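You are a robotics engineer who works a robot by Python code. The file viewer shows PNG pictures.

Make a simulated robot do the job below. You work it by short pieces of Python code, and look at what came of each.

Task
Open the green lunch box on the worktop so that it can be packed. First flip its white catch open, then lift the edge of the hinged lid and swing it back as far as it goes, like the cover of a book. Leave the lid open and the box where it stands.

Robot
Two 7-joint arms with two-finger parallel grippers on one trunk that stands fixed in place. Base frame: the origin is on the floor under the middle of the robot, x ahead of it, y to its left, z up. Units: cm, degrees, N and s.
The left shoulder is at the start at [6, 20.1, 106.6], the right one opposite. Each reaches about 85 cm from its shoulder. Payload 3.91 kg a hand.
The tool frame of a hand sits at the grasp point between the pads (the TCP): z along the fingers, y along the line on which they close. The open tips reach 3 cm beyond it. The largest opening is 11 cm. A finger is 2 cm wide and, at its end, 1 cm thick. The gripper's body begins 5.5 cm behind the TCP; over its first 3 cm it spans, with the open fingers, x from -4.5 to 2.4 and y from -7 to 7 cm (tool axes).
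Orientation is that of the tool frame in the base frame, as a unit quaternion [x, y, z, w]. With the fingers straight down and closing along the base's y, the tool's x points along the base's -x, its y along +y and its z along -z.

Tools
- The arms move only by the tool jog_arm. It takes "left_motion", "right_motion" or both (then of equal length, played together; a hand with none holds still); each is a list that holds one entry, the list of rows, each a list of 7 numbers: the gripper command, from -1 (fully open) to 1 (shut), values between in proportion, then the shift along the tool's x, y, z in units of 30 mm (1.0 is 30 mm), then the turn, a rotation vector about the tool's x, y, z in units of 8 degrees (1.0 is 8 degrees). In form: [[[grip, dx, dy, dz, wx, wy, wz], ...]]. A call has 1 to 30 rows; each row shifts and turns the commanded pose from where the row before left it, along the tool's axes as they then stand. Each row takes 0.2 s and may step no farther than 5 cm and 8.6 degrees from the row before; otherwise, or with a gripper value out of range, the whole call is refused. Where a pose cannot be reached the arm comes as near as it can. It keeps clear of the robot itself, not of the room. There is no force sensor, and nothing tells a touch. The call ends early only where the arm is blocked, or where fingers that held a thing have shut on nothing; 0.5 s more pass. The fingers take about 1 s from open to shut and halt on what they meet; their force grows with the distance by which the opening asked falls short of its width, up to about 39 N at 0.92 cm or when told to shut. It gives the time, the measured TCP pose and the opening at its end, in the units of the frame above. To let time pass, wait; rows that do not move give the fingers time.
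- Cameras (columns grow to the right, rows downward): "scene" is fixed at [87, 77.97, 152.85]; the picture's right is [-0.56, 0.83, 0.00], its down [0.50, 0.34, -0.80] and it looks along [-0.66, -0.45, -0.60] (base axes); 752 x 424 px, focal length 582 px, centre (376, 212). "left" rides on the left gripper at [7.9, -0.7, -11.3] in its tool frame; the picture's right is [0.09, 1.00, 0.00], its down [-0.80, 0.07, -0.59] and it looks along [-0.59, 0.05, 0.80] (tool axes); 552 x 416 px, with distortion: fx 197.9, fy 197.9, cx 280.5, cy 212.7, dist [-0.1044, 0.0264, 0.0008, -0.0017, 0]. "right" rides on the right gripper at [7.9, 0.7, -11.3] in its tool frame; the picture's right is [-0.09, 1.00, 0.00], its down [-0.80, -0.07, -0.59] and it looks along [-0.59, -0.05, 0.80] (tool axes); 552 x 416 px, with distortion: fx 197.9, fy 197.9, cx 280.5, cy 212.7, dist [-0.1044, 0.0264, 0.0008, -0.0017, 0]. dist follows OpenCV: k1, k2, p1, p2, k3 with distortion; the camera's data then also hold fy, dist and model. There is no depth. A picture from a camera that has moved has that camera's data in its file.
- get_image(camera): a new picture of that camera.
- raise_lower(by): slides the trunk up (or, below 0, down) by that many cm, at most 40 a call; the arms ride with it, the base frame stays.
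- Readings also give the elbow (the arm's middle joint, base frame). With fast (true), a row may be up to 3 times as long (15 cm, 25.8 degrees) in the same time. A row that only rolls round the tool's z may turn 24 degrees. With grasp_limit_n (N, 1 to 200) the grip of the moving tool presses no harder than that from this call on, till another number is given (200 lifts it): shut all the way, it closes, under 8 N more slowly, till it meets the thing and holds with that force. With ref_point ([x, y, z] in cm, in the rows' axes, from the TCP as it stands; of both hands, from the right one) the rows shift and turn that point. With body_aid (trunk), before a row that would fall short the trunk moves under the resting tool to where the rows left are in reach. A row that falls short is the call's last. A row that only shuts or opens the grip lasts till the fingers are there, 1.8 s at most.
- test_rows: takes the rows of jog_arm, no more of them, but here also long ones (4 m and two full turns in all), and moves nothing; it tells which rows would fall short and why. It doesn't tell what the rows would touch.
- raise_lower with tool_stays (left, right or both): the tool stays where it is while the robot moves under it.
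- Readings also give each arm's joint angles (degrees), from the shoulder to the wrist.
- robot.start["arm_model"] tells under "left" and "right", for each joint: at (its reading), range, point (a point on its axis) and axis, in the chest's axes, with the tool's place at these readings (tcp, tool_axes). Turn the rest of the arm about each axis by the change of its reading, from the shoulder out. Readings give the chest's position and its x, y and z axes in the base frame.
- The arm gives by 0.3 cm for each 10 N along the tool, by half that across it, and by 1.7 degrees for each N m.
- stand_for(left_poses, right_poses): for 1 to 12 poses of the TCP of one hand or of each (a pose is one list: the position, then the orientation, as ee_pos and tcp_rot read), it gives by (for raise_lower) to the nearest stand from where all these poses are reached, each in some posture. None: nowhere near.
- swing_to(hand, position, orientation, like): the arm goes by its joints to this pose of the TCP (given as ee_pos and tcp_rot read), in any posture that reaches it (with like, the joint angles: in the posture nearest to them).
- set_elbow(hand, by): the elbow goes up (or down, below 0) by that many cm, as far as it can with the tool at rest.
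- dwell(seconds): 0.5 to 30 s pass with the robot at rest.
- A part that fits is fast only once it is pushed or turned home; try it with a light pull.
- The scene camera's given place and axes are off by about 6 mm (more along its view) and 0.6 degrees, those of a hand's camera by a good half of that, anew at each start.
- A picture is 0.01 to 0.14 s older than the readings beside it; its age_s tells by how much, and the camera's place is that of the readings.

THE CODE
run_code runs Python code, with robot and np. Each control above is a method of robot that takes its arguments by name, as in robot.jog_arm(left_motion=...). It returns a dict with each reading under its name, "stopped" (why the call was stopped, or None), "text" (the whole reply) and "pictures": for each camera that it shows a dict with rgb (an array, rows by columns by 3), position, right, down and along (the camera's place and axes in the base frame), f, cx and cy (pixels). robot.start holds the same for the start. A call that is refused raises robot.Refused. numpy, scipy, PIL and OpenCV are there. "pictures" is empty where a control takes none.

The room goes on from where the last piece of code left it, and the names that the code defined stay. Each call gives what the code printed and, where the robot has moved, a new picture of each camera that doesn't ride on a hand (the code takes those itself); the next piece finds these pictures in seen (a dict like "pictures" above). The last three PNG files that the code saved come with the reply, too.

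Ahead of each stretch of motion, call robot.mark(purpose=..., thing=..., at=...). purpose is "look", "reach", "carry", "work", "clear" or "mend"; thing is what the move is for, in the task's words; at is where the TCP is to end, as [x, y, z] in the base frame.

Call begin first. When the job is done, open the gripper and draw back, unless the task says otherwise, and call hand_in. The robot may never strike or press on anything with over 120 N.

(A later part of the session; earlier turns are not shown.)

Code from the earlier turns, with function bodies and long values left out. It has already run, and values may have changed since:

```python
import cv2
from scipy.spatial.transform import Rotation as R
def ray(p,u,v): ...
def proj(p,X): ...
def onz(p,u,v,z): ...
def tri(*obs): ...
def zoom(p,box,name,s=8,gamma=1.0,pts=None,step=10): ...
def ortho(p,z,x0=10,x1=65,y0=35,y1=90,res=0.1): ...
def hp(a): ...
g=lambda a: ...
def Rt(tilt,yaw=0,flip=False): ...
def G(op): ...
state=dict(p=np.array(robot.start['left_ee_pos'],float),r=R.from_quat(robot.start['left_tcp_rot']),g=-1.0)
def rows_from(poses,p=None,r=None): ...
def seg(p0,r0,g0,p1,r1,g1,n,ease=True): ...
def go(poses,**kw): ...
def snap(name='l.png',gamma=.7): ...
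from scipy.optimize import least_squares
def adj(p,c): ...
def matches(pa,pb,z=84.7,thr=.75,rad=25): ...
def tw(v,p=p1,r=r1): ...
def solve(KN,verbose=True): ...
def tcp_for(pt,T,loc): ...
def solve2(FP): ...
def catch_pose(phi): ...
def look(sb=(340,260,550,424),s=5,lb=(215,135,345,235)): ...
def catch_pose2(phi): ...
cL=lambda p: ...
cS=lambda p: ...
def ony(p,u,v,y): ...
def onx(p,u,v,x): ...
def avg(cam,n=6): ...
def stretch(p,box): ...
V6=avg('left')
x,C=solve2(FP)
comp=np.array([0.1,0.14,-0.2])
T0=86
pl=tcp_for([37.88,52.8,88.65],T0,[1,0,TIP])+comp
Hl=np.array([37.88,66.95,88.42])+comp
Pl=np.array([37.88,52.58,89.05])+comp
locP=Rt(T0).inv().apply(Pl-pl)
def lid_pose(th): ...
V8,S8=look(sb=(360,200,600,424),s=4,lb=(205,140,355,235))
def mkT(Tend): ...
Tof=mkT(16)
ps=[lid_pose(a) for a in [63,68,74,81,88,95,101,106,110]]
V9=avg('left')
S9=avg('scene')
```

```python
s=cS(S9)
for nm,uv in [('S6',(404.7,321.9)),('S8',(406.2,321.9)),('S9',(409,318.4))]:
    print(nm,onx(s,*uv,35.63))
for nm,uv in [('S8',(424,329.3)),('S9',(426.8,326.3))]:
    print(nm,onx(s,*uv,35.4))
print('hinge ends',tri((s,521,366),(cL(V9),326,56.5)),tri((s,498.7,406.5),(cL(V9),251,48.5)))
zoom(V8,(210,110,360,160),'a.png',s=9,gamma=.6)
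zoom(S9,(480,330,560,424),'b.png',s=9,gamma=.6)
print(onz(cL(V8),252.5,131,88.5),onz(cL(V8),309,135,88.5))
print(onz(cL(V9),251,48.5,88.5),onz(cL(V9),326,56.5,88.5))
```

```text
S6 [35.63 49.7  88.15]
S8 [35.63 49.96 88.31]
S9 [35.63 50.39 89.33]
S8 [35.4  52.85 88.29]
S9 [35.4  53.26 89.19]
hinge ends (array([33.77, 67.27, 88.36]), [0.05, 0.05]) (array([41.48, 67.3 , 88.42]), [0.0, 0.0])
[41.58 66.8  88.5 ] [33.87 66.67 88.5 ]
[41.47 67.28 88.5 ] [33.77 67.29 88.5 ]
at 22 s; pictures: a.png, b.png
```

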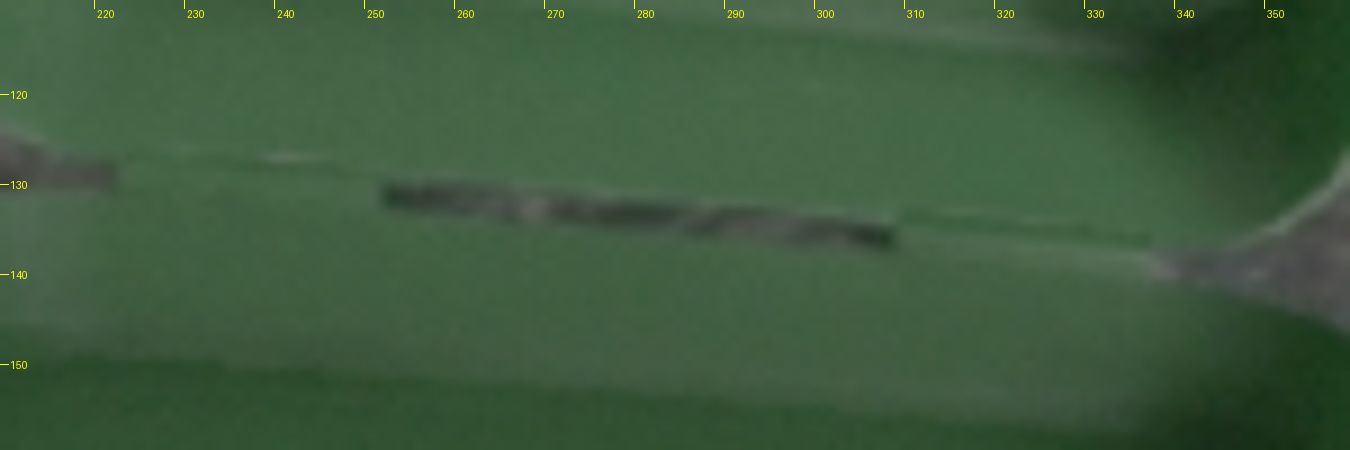

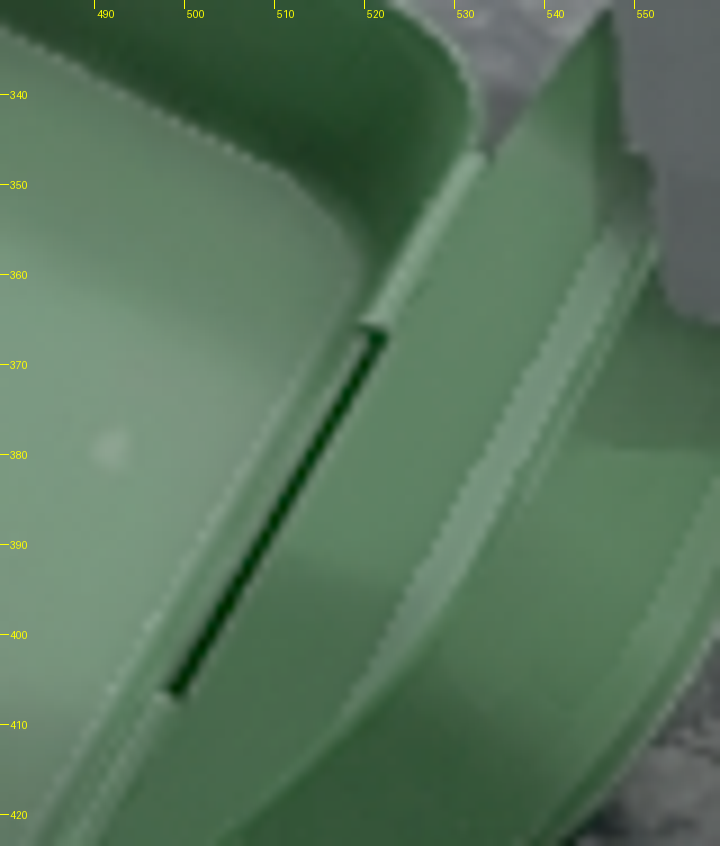

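```python
def lid_pose2(th,dH):
    p,q,g=lid_pose(th);return p+np.array(dH),q,g
ps=[lid_pose2(111,[0,0,.15]),lid_pose2(112,[0,0,.3])]
robot.mark(purpose='work',thing='hinged lid of the lunch box',at=ps[-1][0].tolist())
r=go(ps)
V10,S10=look(sb=(370,200,640,424),s=4,lb=(205,140,355,235))
zoom(S10,(380,290,470,370),'a.png',s=11,gamma=.6)
```

```text
stopped None pos [ 37.88  72.93 104.36] err [-0.1   0.04 -0.06] rot err [-0.14 -0.06 -0.17] open 7.0 joints [50.9, 33.3, 1.4, 48.4, -24.3, 70.8, 42.3] elbow [17.97, 43.2, 128.16] t 22.6
at 23 s; pictures: scene, l.png, b.png, a.png
```

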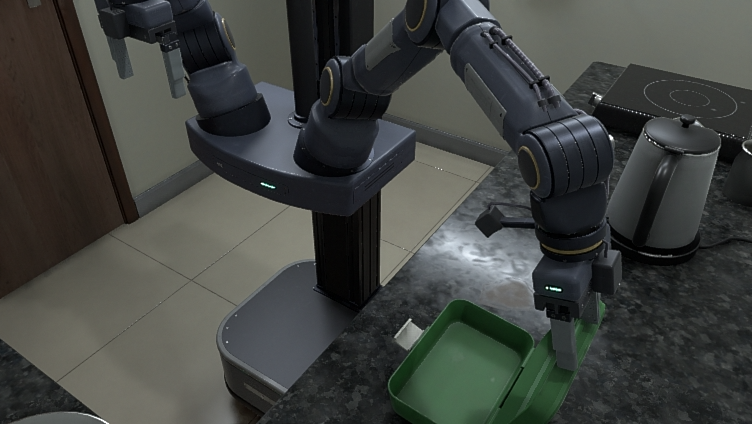

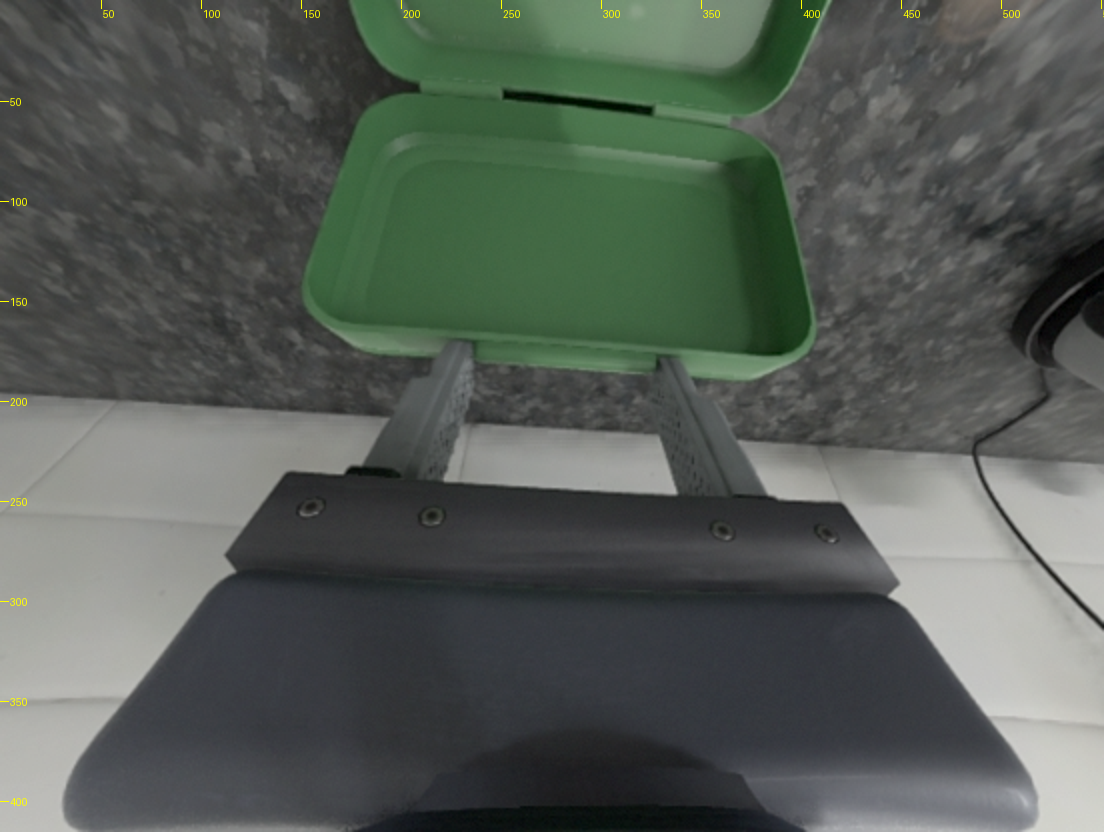

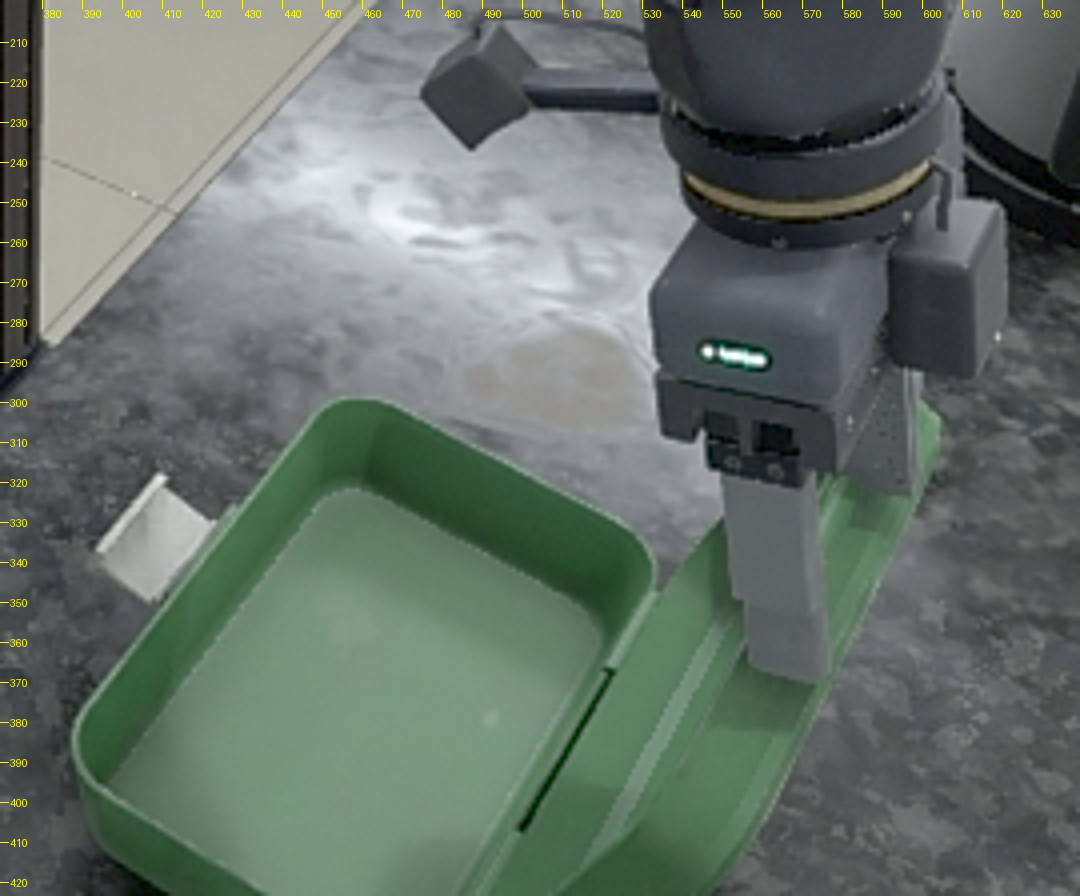

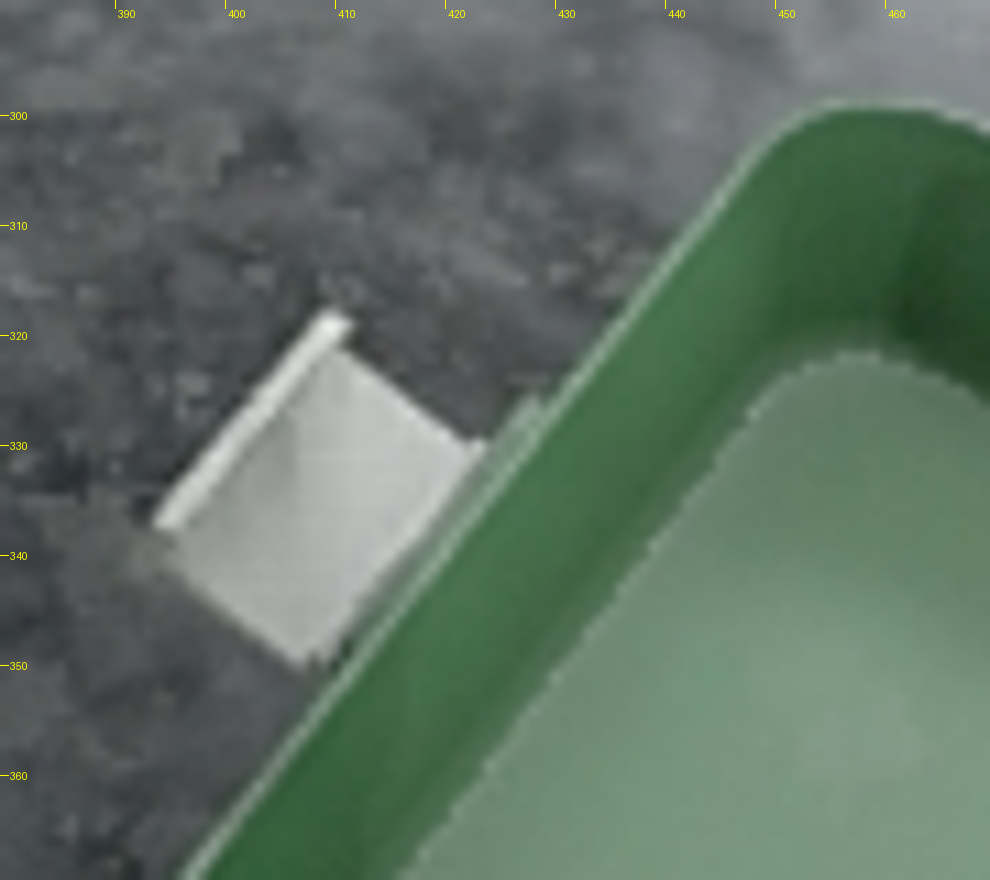

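```python
V10=avg('left');S10=avg('scene')
def track(pa,pb,uv,h=7):
    a=cv2.cvtColor(pa['rgb'],cv2.COLOR_RGB2GRAY);b=cv2.cvtColor(pb['rgb'],cv2.COLOR_RGB2GRAY)
    n,st,_=cv2.calcOpticalFlowPyrLK(a,b,np.array([[uv]],np.float32),None,winSize=(2*h+1,2*h+1),maxLevel=1,criteria=(3,100,1e-4))
    return n[0,0].astype(float)
for uv,xx in [((409,319.5),35.63),((393.5,338),40.05)]:
    n=track(S9,S10,uv);print(n-uv,onx(s,*n,xx)-onx(s,*uv,xx))
for uv,xx in [((521,366),33.77),((498.7,406.5),41.48),((571,365),42.3),((593,320),34.4),((484,232),40),((550,286),44)]:
    n=track(S9,S10,uv,5);print(uv,n-uv,onx(s,*n,xx)-onx(s,*uv,xx))
r9=None
for uv,xx in [((251,48.5),41.48),((326,56.5),33.77),((328,180),34.4)]:
    n=track(V9,V10,uv);print(uv,n-uv)
    if uv[1]<100:print(onz(cL(V9),*n,88.6)-onz(cL(V9),*uv,88.4))
print(V10['position']-V9['position'])
for uv in [(100,60),(450,100),(120,150),(430,170)]:
    n=track(V9,V10,uv,12);print(onz(cL(V10),*n,84)-onz(cL(V9),*uv,84))
```

```text
[ 0.85 -1.11] [0.   0.13 0.32]
[ 0.72 -0.96] [0.   0.11 0.28]
(521, 366) [0.79 0.51] [ 0.    0.12 -0.03]
(498.7, 406.5) [0.72 0.72] [ 0.    0.11 -0.07]
(571, 365) [3.56 2.4 ] [ 0.    0.42 -0.11]
(593, 320) [3.09 1.63] [ 0.    0.37 -0.05]
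(484, 232) [3.64 2.21] [-0.    0.44 -0.11]
(550, 286) [4.35 2.78] [ 0.    0.46 -0.12]
(251, 48.5) [-0.13 -2.63]
[-0.02 -0.27  0.2 ]
(326, 56.5) [ 0.48 -2.39]
[ 0.04 -0.26  0.2 ]
(328, 180) [-0.01  0.01]
[ 0.06  0.43 -0.16]
[0.13 0.01 0.  ]
[ 0.2  -0.03  0.  ]
[0.13 0.02 0.  ]
[ 0.25 -0.08  0.  ]
at 23 s; pictures: none, as the robot has not moved
```

```python
p=state['p']+[0,-0.1,0.4]
robot.mark(purpose='work',thing='hinged lid of the lunch box',at=p.tolist())
r=go(seg(state['p'],state['r'],1,p,state['r'],1,3))
V11=avg('left');S11=avg('scene')
def cmp(Sa,Sb,Va,Vb,pts,vpts):
    for nm,uv,xx in pts:
        n=track(Sa,Sb,uv,6);print(nm,n,onx(s,*n,xx),onx(s,*n,xx)-onx(s,*uv,xx))
    for uv in vpts:
        n=track(Va,Vb,uv);print('hand cam',uv,n-uv)
cmp(S10,S11,V10,V11,[('catch',(409.85,318.4),35.63),('catch',(394.2,337),40.05),('hinge',(521.8,366.5),33.77),('hinge',(499.4,407.2),41.48),('finger',(574.5,367.4),42.3),('led',(554.3,288.8),44)],[(251,46),(326.5,54)])
zoom(V11,(0,0,552,416),'l.png',s=2,gamma=.7,step=50)
zoom(S11,(370,200,640,424),'b.png',s=4,gamma=.6)
zoom(S11,(380,290,470,370),'a.png',s=11,gamma=.6)
```

```text
stopped None pos [ 37.91  72.82 104.92] err [-0.07  0.03  0.1 ] rot err [ 0.1   0.05 -0.32] open 7.0 joints [50.6, 32.9, 1.3, 48.2, -24.5, 71.2, 42.3] elbow [17.62, 43.17, 128.47] t 23.8
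catch [416.54 327.95] [35.63 51.74 88.1 ] [ 0.    1.21 -1.31]
catch [400.94 347.06] [40.05 51.74 88.24] [ 0.    1.17 -1.39]
hinge [530.42 370.43] [33.77 68.58 88.33] [0.   1.24 0.04]
hinge [508.65 411.61] [41.48 68.67 88.44] [0.   1.26 0.08]
finger [576.1  365.14] [ 42.3   74.54 102.73] [0.   0.08 0.44]
led [554.89 285.19] [ 44.    70.59 113.85] [ 0.   -0.03  0.47]
hand cam (251, 46) [118.74  -6.71]
hand cam (326.5, 54) [-85.66 -14.28]
at 24 s; pictures: scene, l.png, b.png, a.png
```

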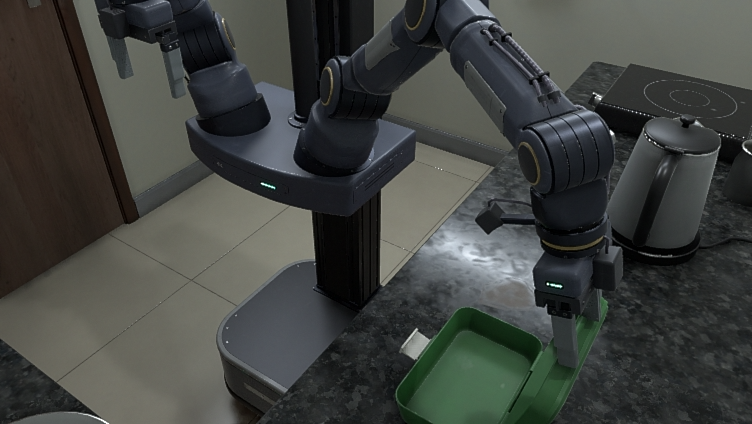

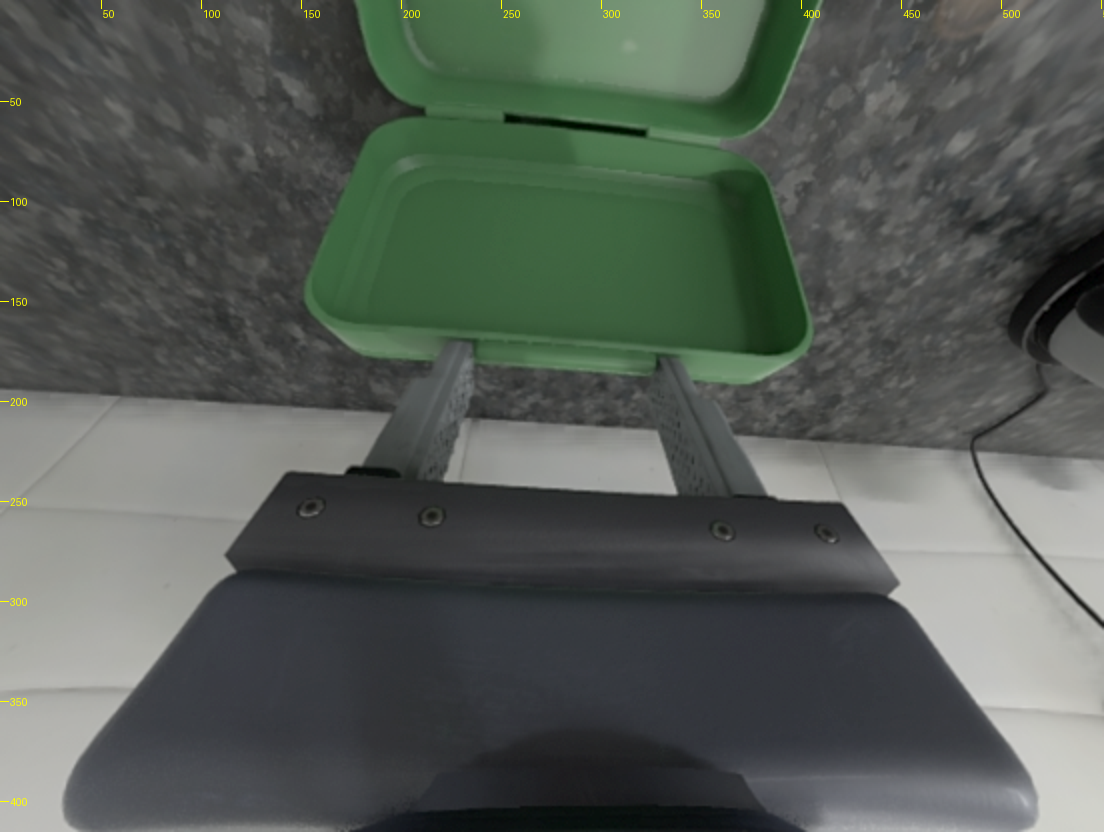

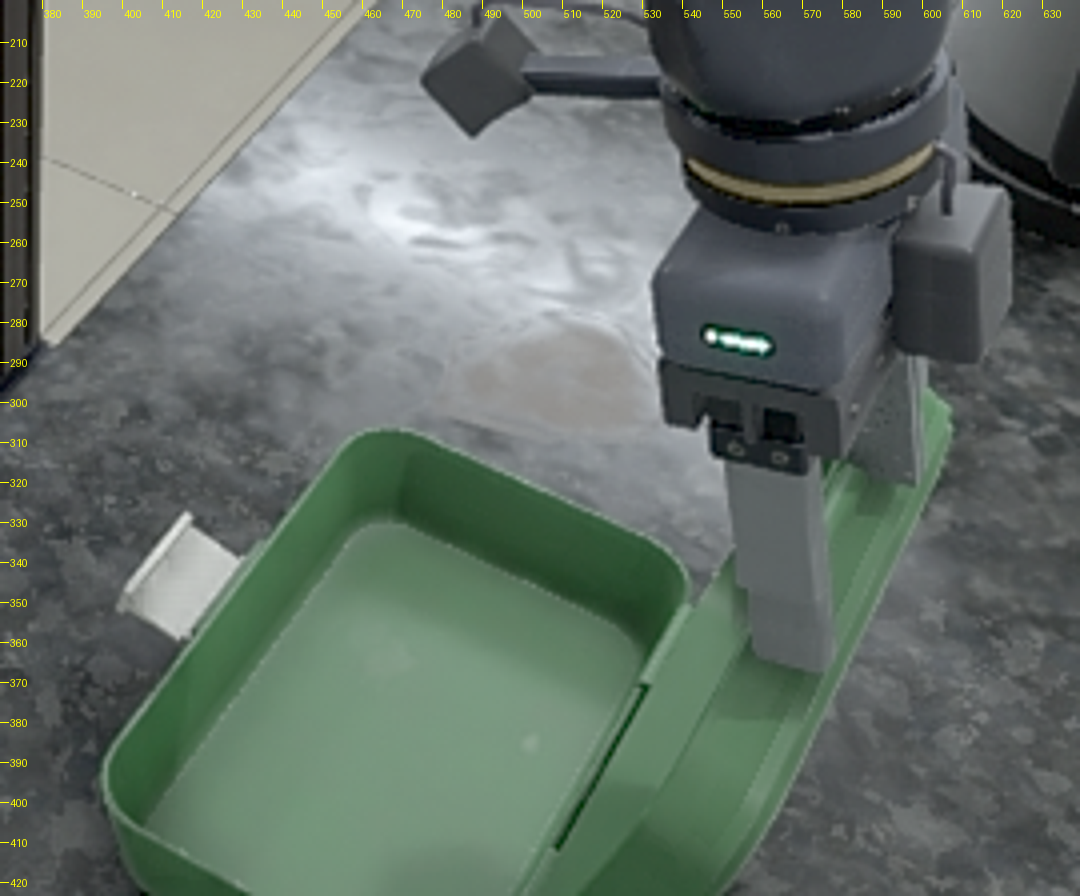

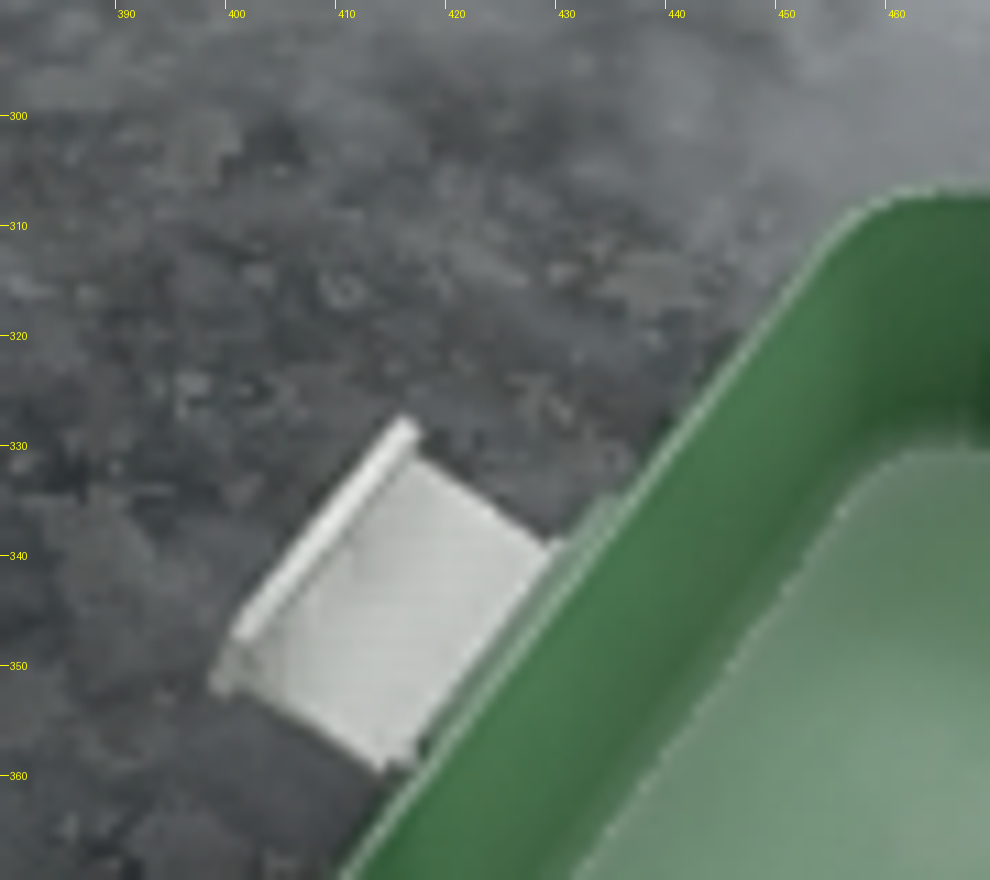

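```python
H11=np.array([37.98,68.62,88.38])+[0,0,-0.12]
p11=state['p'].copy()
def rigid(a,dy,dz=0):
    return H11+[0,dy,dz]+R.from_euler('x',-a,degrees=True).apply(p11-H11),Rt(16-a),1.0
ps=[rigid(5.5*f,-1.1*f,0.05*f) for f in [0,.15,.4,.65,.87,1]]
t=robot.test_rows(left_motion=[rows_from(ps)])['text'];print(t)
robot.mark(purpose='work',thing='hinged lid of the lunch box',at=ps[-1][0].tolist())
r=go(ps,grasp_limit_n=18)
V12=avg('left');S12=avg('scene')
cmp(S11,S12,V11,V12,[('catch',(416.54,327.95),35.63),('catch',(400.94,347.06),40.05),('hinge',(530.42,370.43),33.77),('hinge',(508.65,411.61),41.48),('finger',(576.1,365.14),42.3)],[])
zoom(V12,(0,0,552,416),'l.png',s=2,gamma=.7,step=50)
zoom(S12,(370,200,640,424),'b.png',s=4,gamma=.6)
zoom(S12,(380,290,470,370),'a.png',s=11,gamma=.6)
```

```text
every row is in reach
stopped None pos [ 37.79  73.22 104.87] err [-0.19 -0.04  0.47] rot err [ 0.29 -0.07 -0.17] open 6.96 joints [52.6, 37.4, 2.8, 38.9, -20.8, 79.3, 38.4] elbow [18.5, 44.77, 126.31] t 25.3
catch [416.3  327.44] [35.63 51.69 88.18] [ 0.   -0.05  0.08]
catch [400.79 346.18] [40.05 51.71 88.41] [ 0.   -0.03  0.17]
hinge [529.94 370.62] [33.77 68.52 88.25] [-0.   -0.05 -0.08]
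hinge [508.09 411.78] [41.48 68.6  88.35] [ 0.   -0.06 -0.09]
finger [580.8  367.63] [ 42.3   75.06 102.68] [ 0.    0.52 -0.05]
at 25 s; pictures: scene, l.png, b.png, a.png
```

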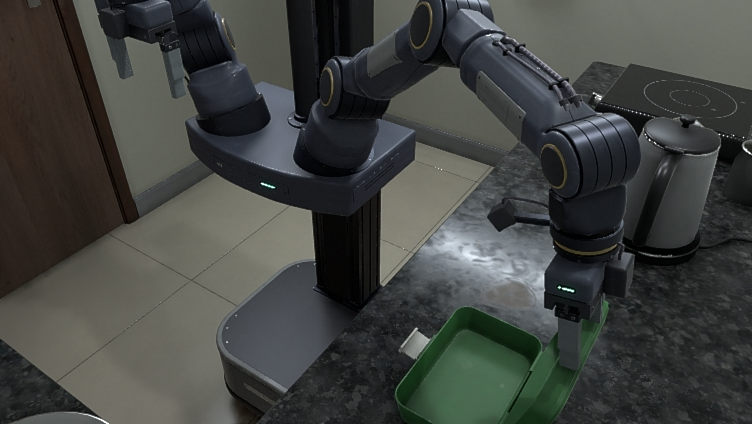

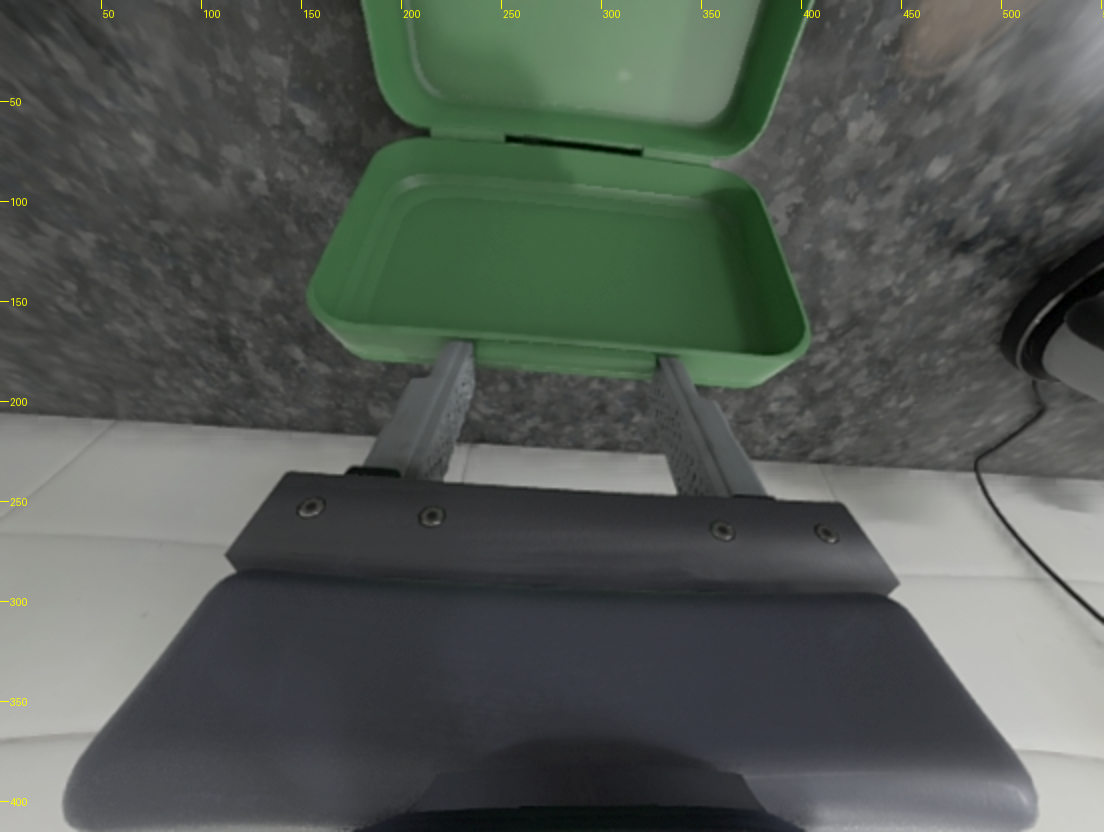

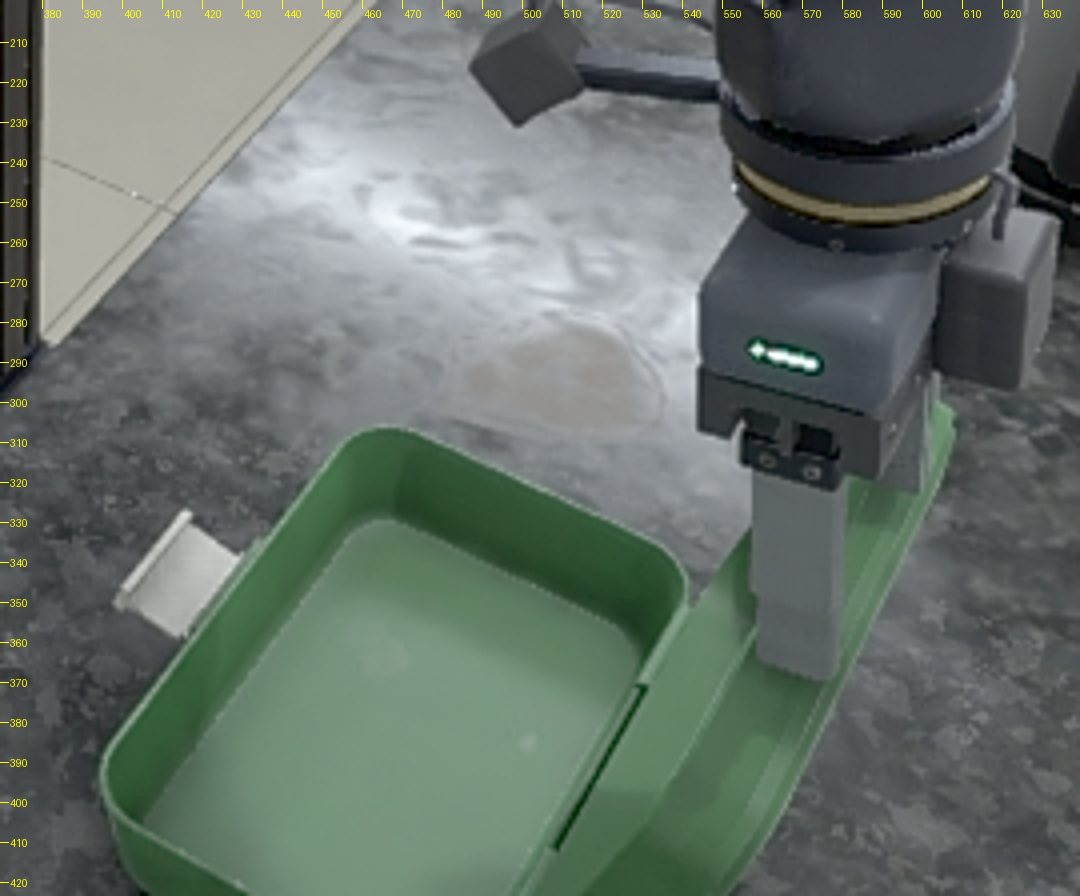

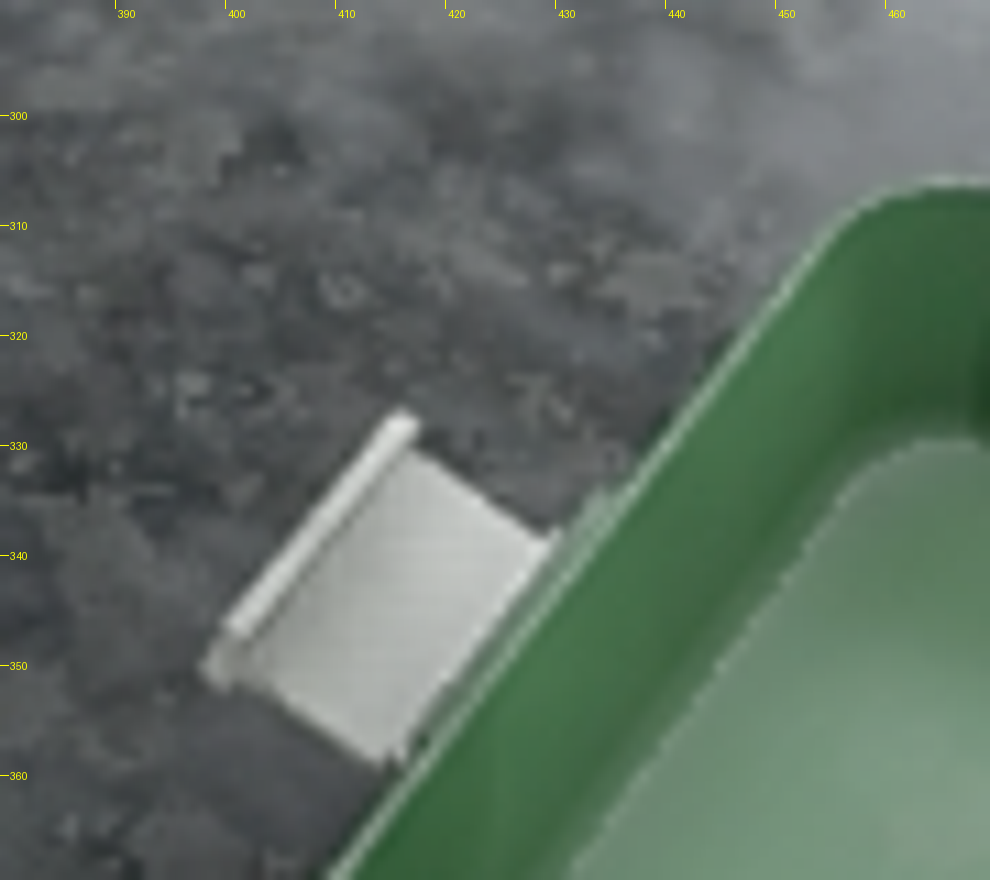

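```python
pn=state['p']+[0,0,0.4];Hn=np.array([37.98,68.56,88.25]);Tn=10.5
def rigid2(a,dy,dz):
    return Hn+[0,dy,dz]+R.from_euler('x',-a,degrees=True).apply(pn-Hn),Rt(Tn-a),1.0
ps=[rigid2(0,0,0),rigid2(0,0,.25),rigid2(0.2,-.05,.4),rigid2(.8,-.25,.45),rigid2(1.7,-.6,.45),rigid2(2.7,-.95,.45),rigid2(3.5,-1.25,.45),rigid2(4,-1.4,.45)]
t=robot.test_rows(left_motion=[rows_from(ps)])['text'];print(t)
robot.mark(purpose='mend',thing='green lunch box',at=ps[-1][0].tolist())
r=go(ps,grasp_limit_n=32)
V13=avg('left');S13=avg('scene')
cmp(S11,S13,V11,V13,[('catch',(416.54,327.95),35.63),('catch',(400.94,347.06),40.05),('hinge',(530.42,370.43),33.77),('hinge',(508.65,411.61),41.48),('finger',(576.1,365.14),42.3)],[])
for uv in [(253,69),(321,76)]:print(track(V12,V13,uv)-uv)
zoom(V13,(0,0,552,416),'l.png',s=2,gamma=.7,step=50)
zoom(S13,(370,200,640,424),'b.png',s=4,gamma=.6)
zoom(S13,(380,290,470,370),'a.png',s=11,gamma=.6)
```

```text
every row is in reach
stopped None pos [ 37.72  73.01 105.01] err [-0.26  0.01  0.13] rot err [ 0.23 -0.07 -0.17] open 6.96 joints [53.4, 39.9, 3.6, 33.1, -18.8, 85.5, 36.6] elbow [19.05, 45.2, 124.96] t 27.0
catch [414.84 327.36] [35.63 51.45 88.05] [ 0.   -0.29 -0.05]
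catch [399.69 345.73] [40.05 51.53 88.39] [ 0.   -0.21  0.14]
hinge [528.48 368.94] [33.77 68.28 88.44] [-0.   -0.3   0.11]
hinge [506.61 410.33] [41.48 68.38 88.48] [ 0.   -0.29  0.04]
finger [577.42 364.9 ] [ 42.3   74.65 102.86] [0.   0.12 0.12]
[112.8  -19.79]
[49.89  2.09]
at 27 s; pictures: scene, l.png, b.png, a.png
```

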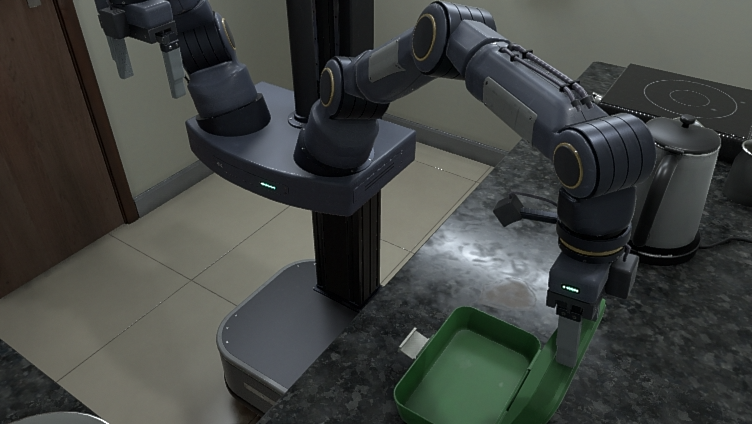

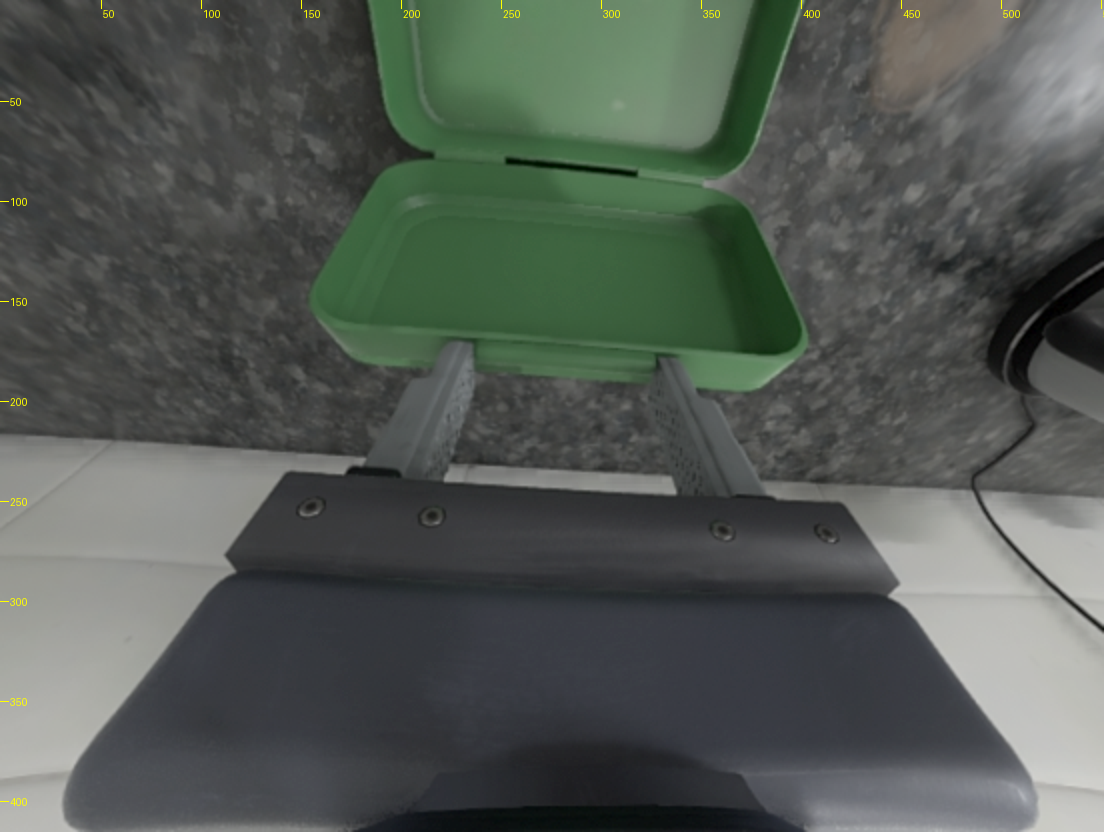

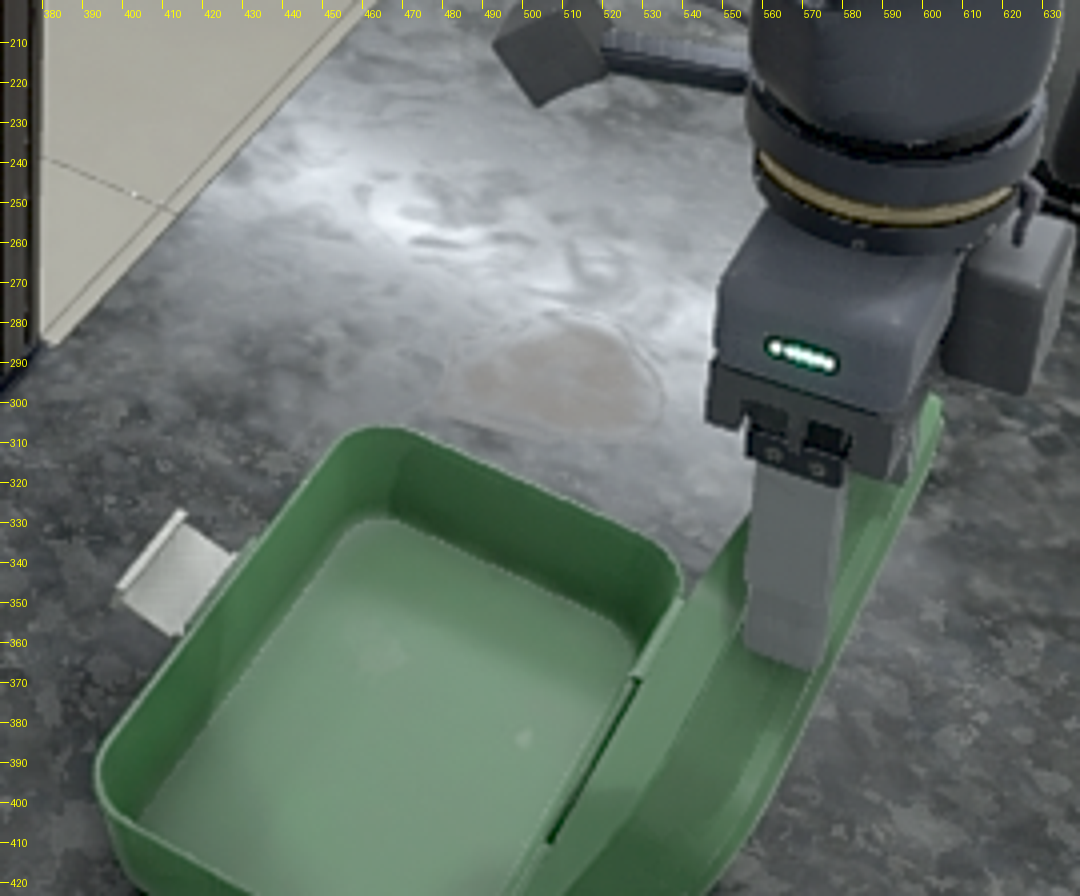

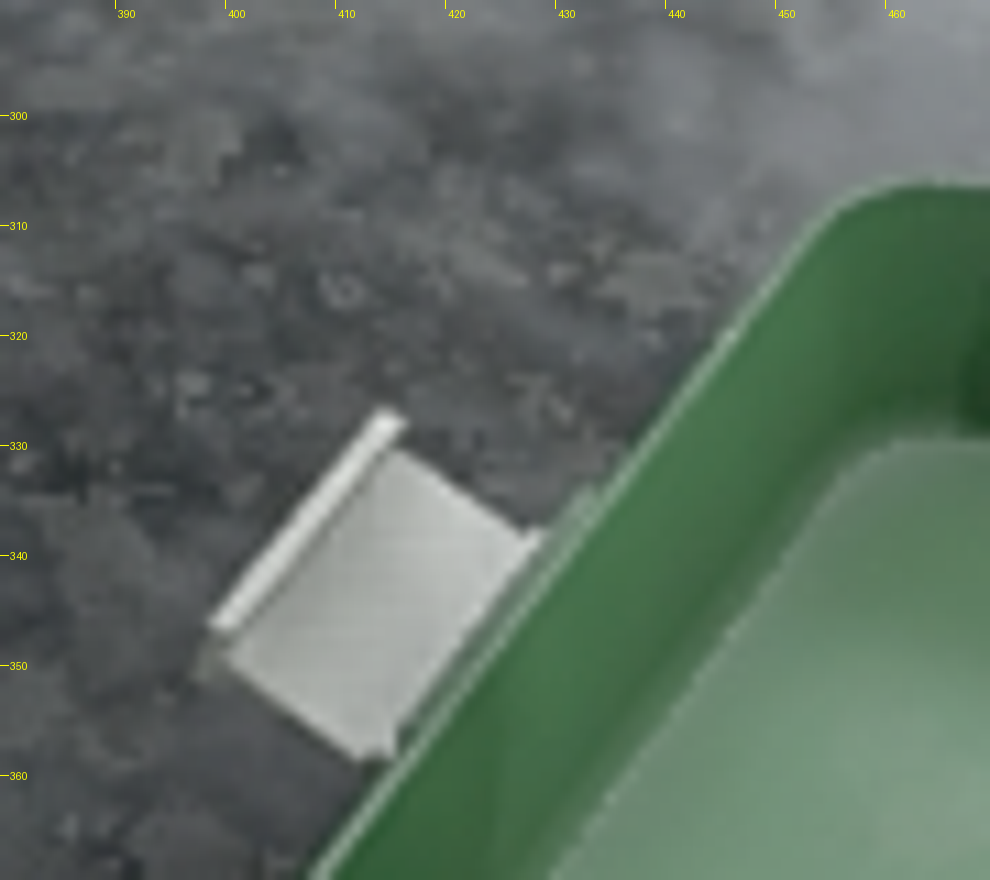

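```python
print('front bottom silhouette',onz(C['V1'],240,135.6,84.15),onz(C['V1'],300,140.8,84.15),onz(C['V2'],248,184.6,84.2),onz(C['V2'],310,189.5,84.2))
zoom(V6,(160,85,230,195),'a.png',s=9,gamma=.5)
def refine(V,ref):
    A=hp(ortho(ref,84,15,65,55,100));q=cL(V);B=hp(ortho(q,84,15,65,55,100))
    OA=ortho(ref,84,15,65,55,100).astype(int);OB=ortho(q,84,15,65,55,100).astype(int)
    X=[];U=[]
    for i in range(40,460,15):
        for j in range(40,410,15):
            P=np.array([15+i/10,55+j/10,84]);ok=True
            for c,O in ((ref,OA),(q,OB)):
                u,v=proj(c,P)[0];o=O[i-22:i+22,j-22:j+22]
                if not(40<u<480 and 15<v<185) or ((o[...,1]-o[...,0]>12)).any() or (o.sum(2)==0).any() or (190<u<370 and v>150):ok=False
            if not ok:continue
            m=cv2.matchTemplate(B[i-26:i+27,j-26:j+27],A[i-18:i+19,j-18:j+19],cv2.TM_CCOEFF_NORMED);k=np.unravel_index(m.argmax(),m.shape)
            if m.max()<.88 or min(k)==0 or max(k)==16:continue
            sub=lambda l,c,r:0.5*(l-r)/(l-2*c+r)
            di=k[0]-8+sub(*m[k[0]-1:k[0]+2,k[1]]);dj=k[1]-8+sub(*m[k[0],k[1]-1:k[1]+2])
            X.append(P);U.append(proj(q,P+[di/10,dj/10,0])[0])
    X=np.array(X);U=np.array(U)
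    so=least_squares(lambda c:np.r_[(proj(adj(q,c),X)-U).ravel()/.15,c/.3],np.zeros(6),loss='soft_l1')
    return adj(q,so.x),len(X),so.x
def slot(p,a,b):
    g=p['rgb'][...,1].astype(np.float32);a=np.array(a,float);b=np.array(b,float);d=(b-a)/np.linalg.norm(b-a);n=np.array([-d[1],d[0]])
    Ln=np.linalg.norm(b-a);t=np.arange(-6,Ln+6,.1);w=np.arange(-4,4.01,.1)
    P=a+t[:,None,None]*d+w[None,:,None]*n
    I=cv2.remap(g,P[...,0].astype(np.float32),P[...,1].astype(np.float32),cv2.INTER_LINEAR)
    th=(np.percentile(I,3)+np.percentile(I,70))/2;m=I<th
    return P[m].mean(0)
ref=cL(V11)
for nm,V,Sx,va,vb,sa,sb,ck in [('9',V9,S9,(251,48.5),(326,56.5),(521,366),(498.7,406.5),(409,319.5)),('10',V10,S10,(251,46),(326.5,54),(521.8,366.5),(499.4,407.2),(409.85,318.4)),('11',V11,S11,(252,58.5),(323.5,66),(530.4,370.4),(508.6,411.6),(416.54,327.95)),('12',V12,S12,(252.5,69),(321,75.7),(529.9,370.6),(508.1,411.8),(416.3,327.44)),('13',V13,S13,(252.5,80),(319,86.3),(528.5,368.9),(506.6,410.3),(414.84,327.36))]:
    q,n,dx=refine(V,ref)
    H,e=tri((s,*slot(Sx,sa,sb)),(q,*slot(V,va,vb)))
    c=onx(s,*ck,H[0]-2.0)
    M=np.array([q['right'],q['down'],q['along']]).T
    if nm=='9':
        c0=cL(V9);M0=np.array([c0['right'],c0['down'],c0['along']]).T;Pc=M0.T@(np.array([37.83,72.58,101.76])-c0['position'])
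    P=q['position']+M@Pc
    tilt=np.degrees(np.arctan2(c[2]-H[2],H[1]-c[1]));lid=90+np.degrees(np.arctan2(P[1]-H[1],P[2]-H[2]))-2.5
    print(nm,n,'H',H,e,'P',P,'len %.2f tilt %.2f lid %.2f rel %.2f'%(np.linalg.norm((P-H)[1:]),tilt,lid,lid-tilt))
```

```text
front bottom silhouette [42.61 53.76 84.15] [34.49 53.82 84.15] [41.35 53.74 84.2 ] [34.32 53.78 84.2 ]
9 25 H [37.82 67.35 88.28] [0.04, 0.04] P [ 37.79  72.54 101.68] len 14.37 tilt 3.60 lid 108.66 rel 105.06
10 26 H [37.79 67.48 88.09] [0.08, 0.08] P [ 37.81  72.97 101.55] len 14.54 tilt 5.15 lid 109.68 rel 104.53
11 33 H [37.88 68.7  88.39] [0.03, 0.03] P [ 37.83  72.98 102.07] len 14.33 tilt 0.07 lid 104.88 rel 104.80
12 25 H [37.94 68.66 88.45] [0.02, 0.02] P [ 37.89  73.13 102.  ] len 14.26 tilt 0.39 lid 105.77 rel 105.39
13 22 H [37.87 68.41 88.35] [0.05, 0.05] P [ 37.81  72.65 102.18] len 14.47 tilt -0.01 lid 104.53 rel 104.54
at 27 s; pictures: a.png
```

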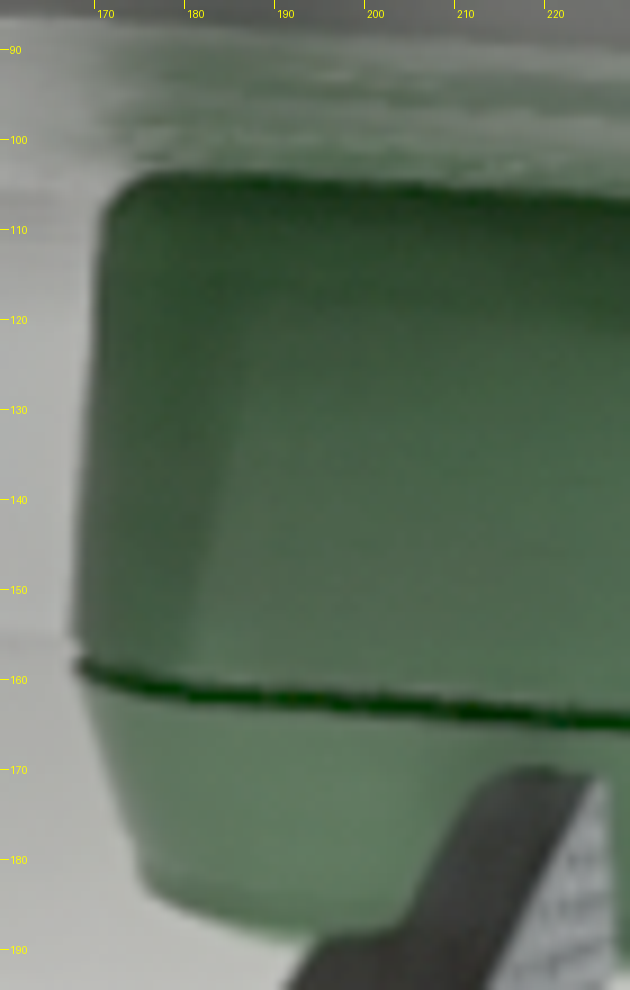

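```python
p0=state['p']+[0,0.1,-0.12];q0=state['r']
end=np.array([36.0,56.0,117.0])
robot.mark(purpose='clear',thing='hinged lid of the lunch box',at=end.tolist())
ps=[(p0,q0,1.0),(p0,q0,G(9.5))]
c1=p0+[0,-0.3,7];c2=end+[0.5,9,0]
n=12
for i in range(1,n+1):
    u=i/n;u=0.4*u+0.6*(3*u*u-2*u**3)
    P=(1-u)**3*p0+3*u*(1-u)**2*c1+3*u*u*(1-u)*c2+u**3*end
    ps.append((P,Rt(6.5+13.5*min(1,u*1.6)),G(9.5+1.5*min(1,u*2))))
t=robot.test_rows(left_motion=[rows_from(ps)])['text'];print(t)
if 'would fall short' not in t:
    r=go(ps)
    V14=avg('left');S14=avg('scene')
    cmp(S13,S14,V13,V14,[('catch',(414.84,327.36),35.63),('catch',(399.69,345.73),40.05),('hinge',(528.48,368.94),33.77),('hinge',(506.61,410.33),41.48)],[])
    zoom(V14,(0,0,552,416),'l.png',s=2,gamma=.7,step=50)
    zoom(S14,(370,260,640,424),'b.png',s=5,gamma=.6)
```

```text
every row is in reach
stopped None pos [ 35.71  56.04 117.02] err [-0.29  0.04  0.02] rot err [-0.13  0.01 -0.08] open 11.02 joints [34.3, 5.4, 5.3, 76.8, -35.4, 78.1, 62.1] elbow [8.57, 33.12, 137.43] t 30.6
catch [414.8  327.23] [35.63 51.44 88.07] [ 0.   -0.01  0.02]
catch [399.24 346.18] [40.05 51.46 88.25] [ 0.   -0.07 -0.14]
hinge [528.36 369.52] [33.77 68.29 88.32] [ 0.    0.   -0.12]
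hinge [507.37 410.13] [41.48 68.47 88.59] [0.   0.09 0.11]
at 31 s; pictures: scene, l.png, b.png
```

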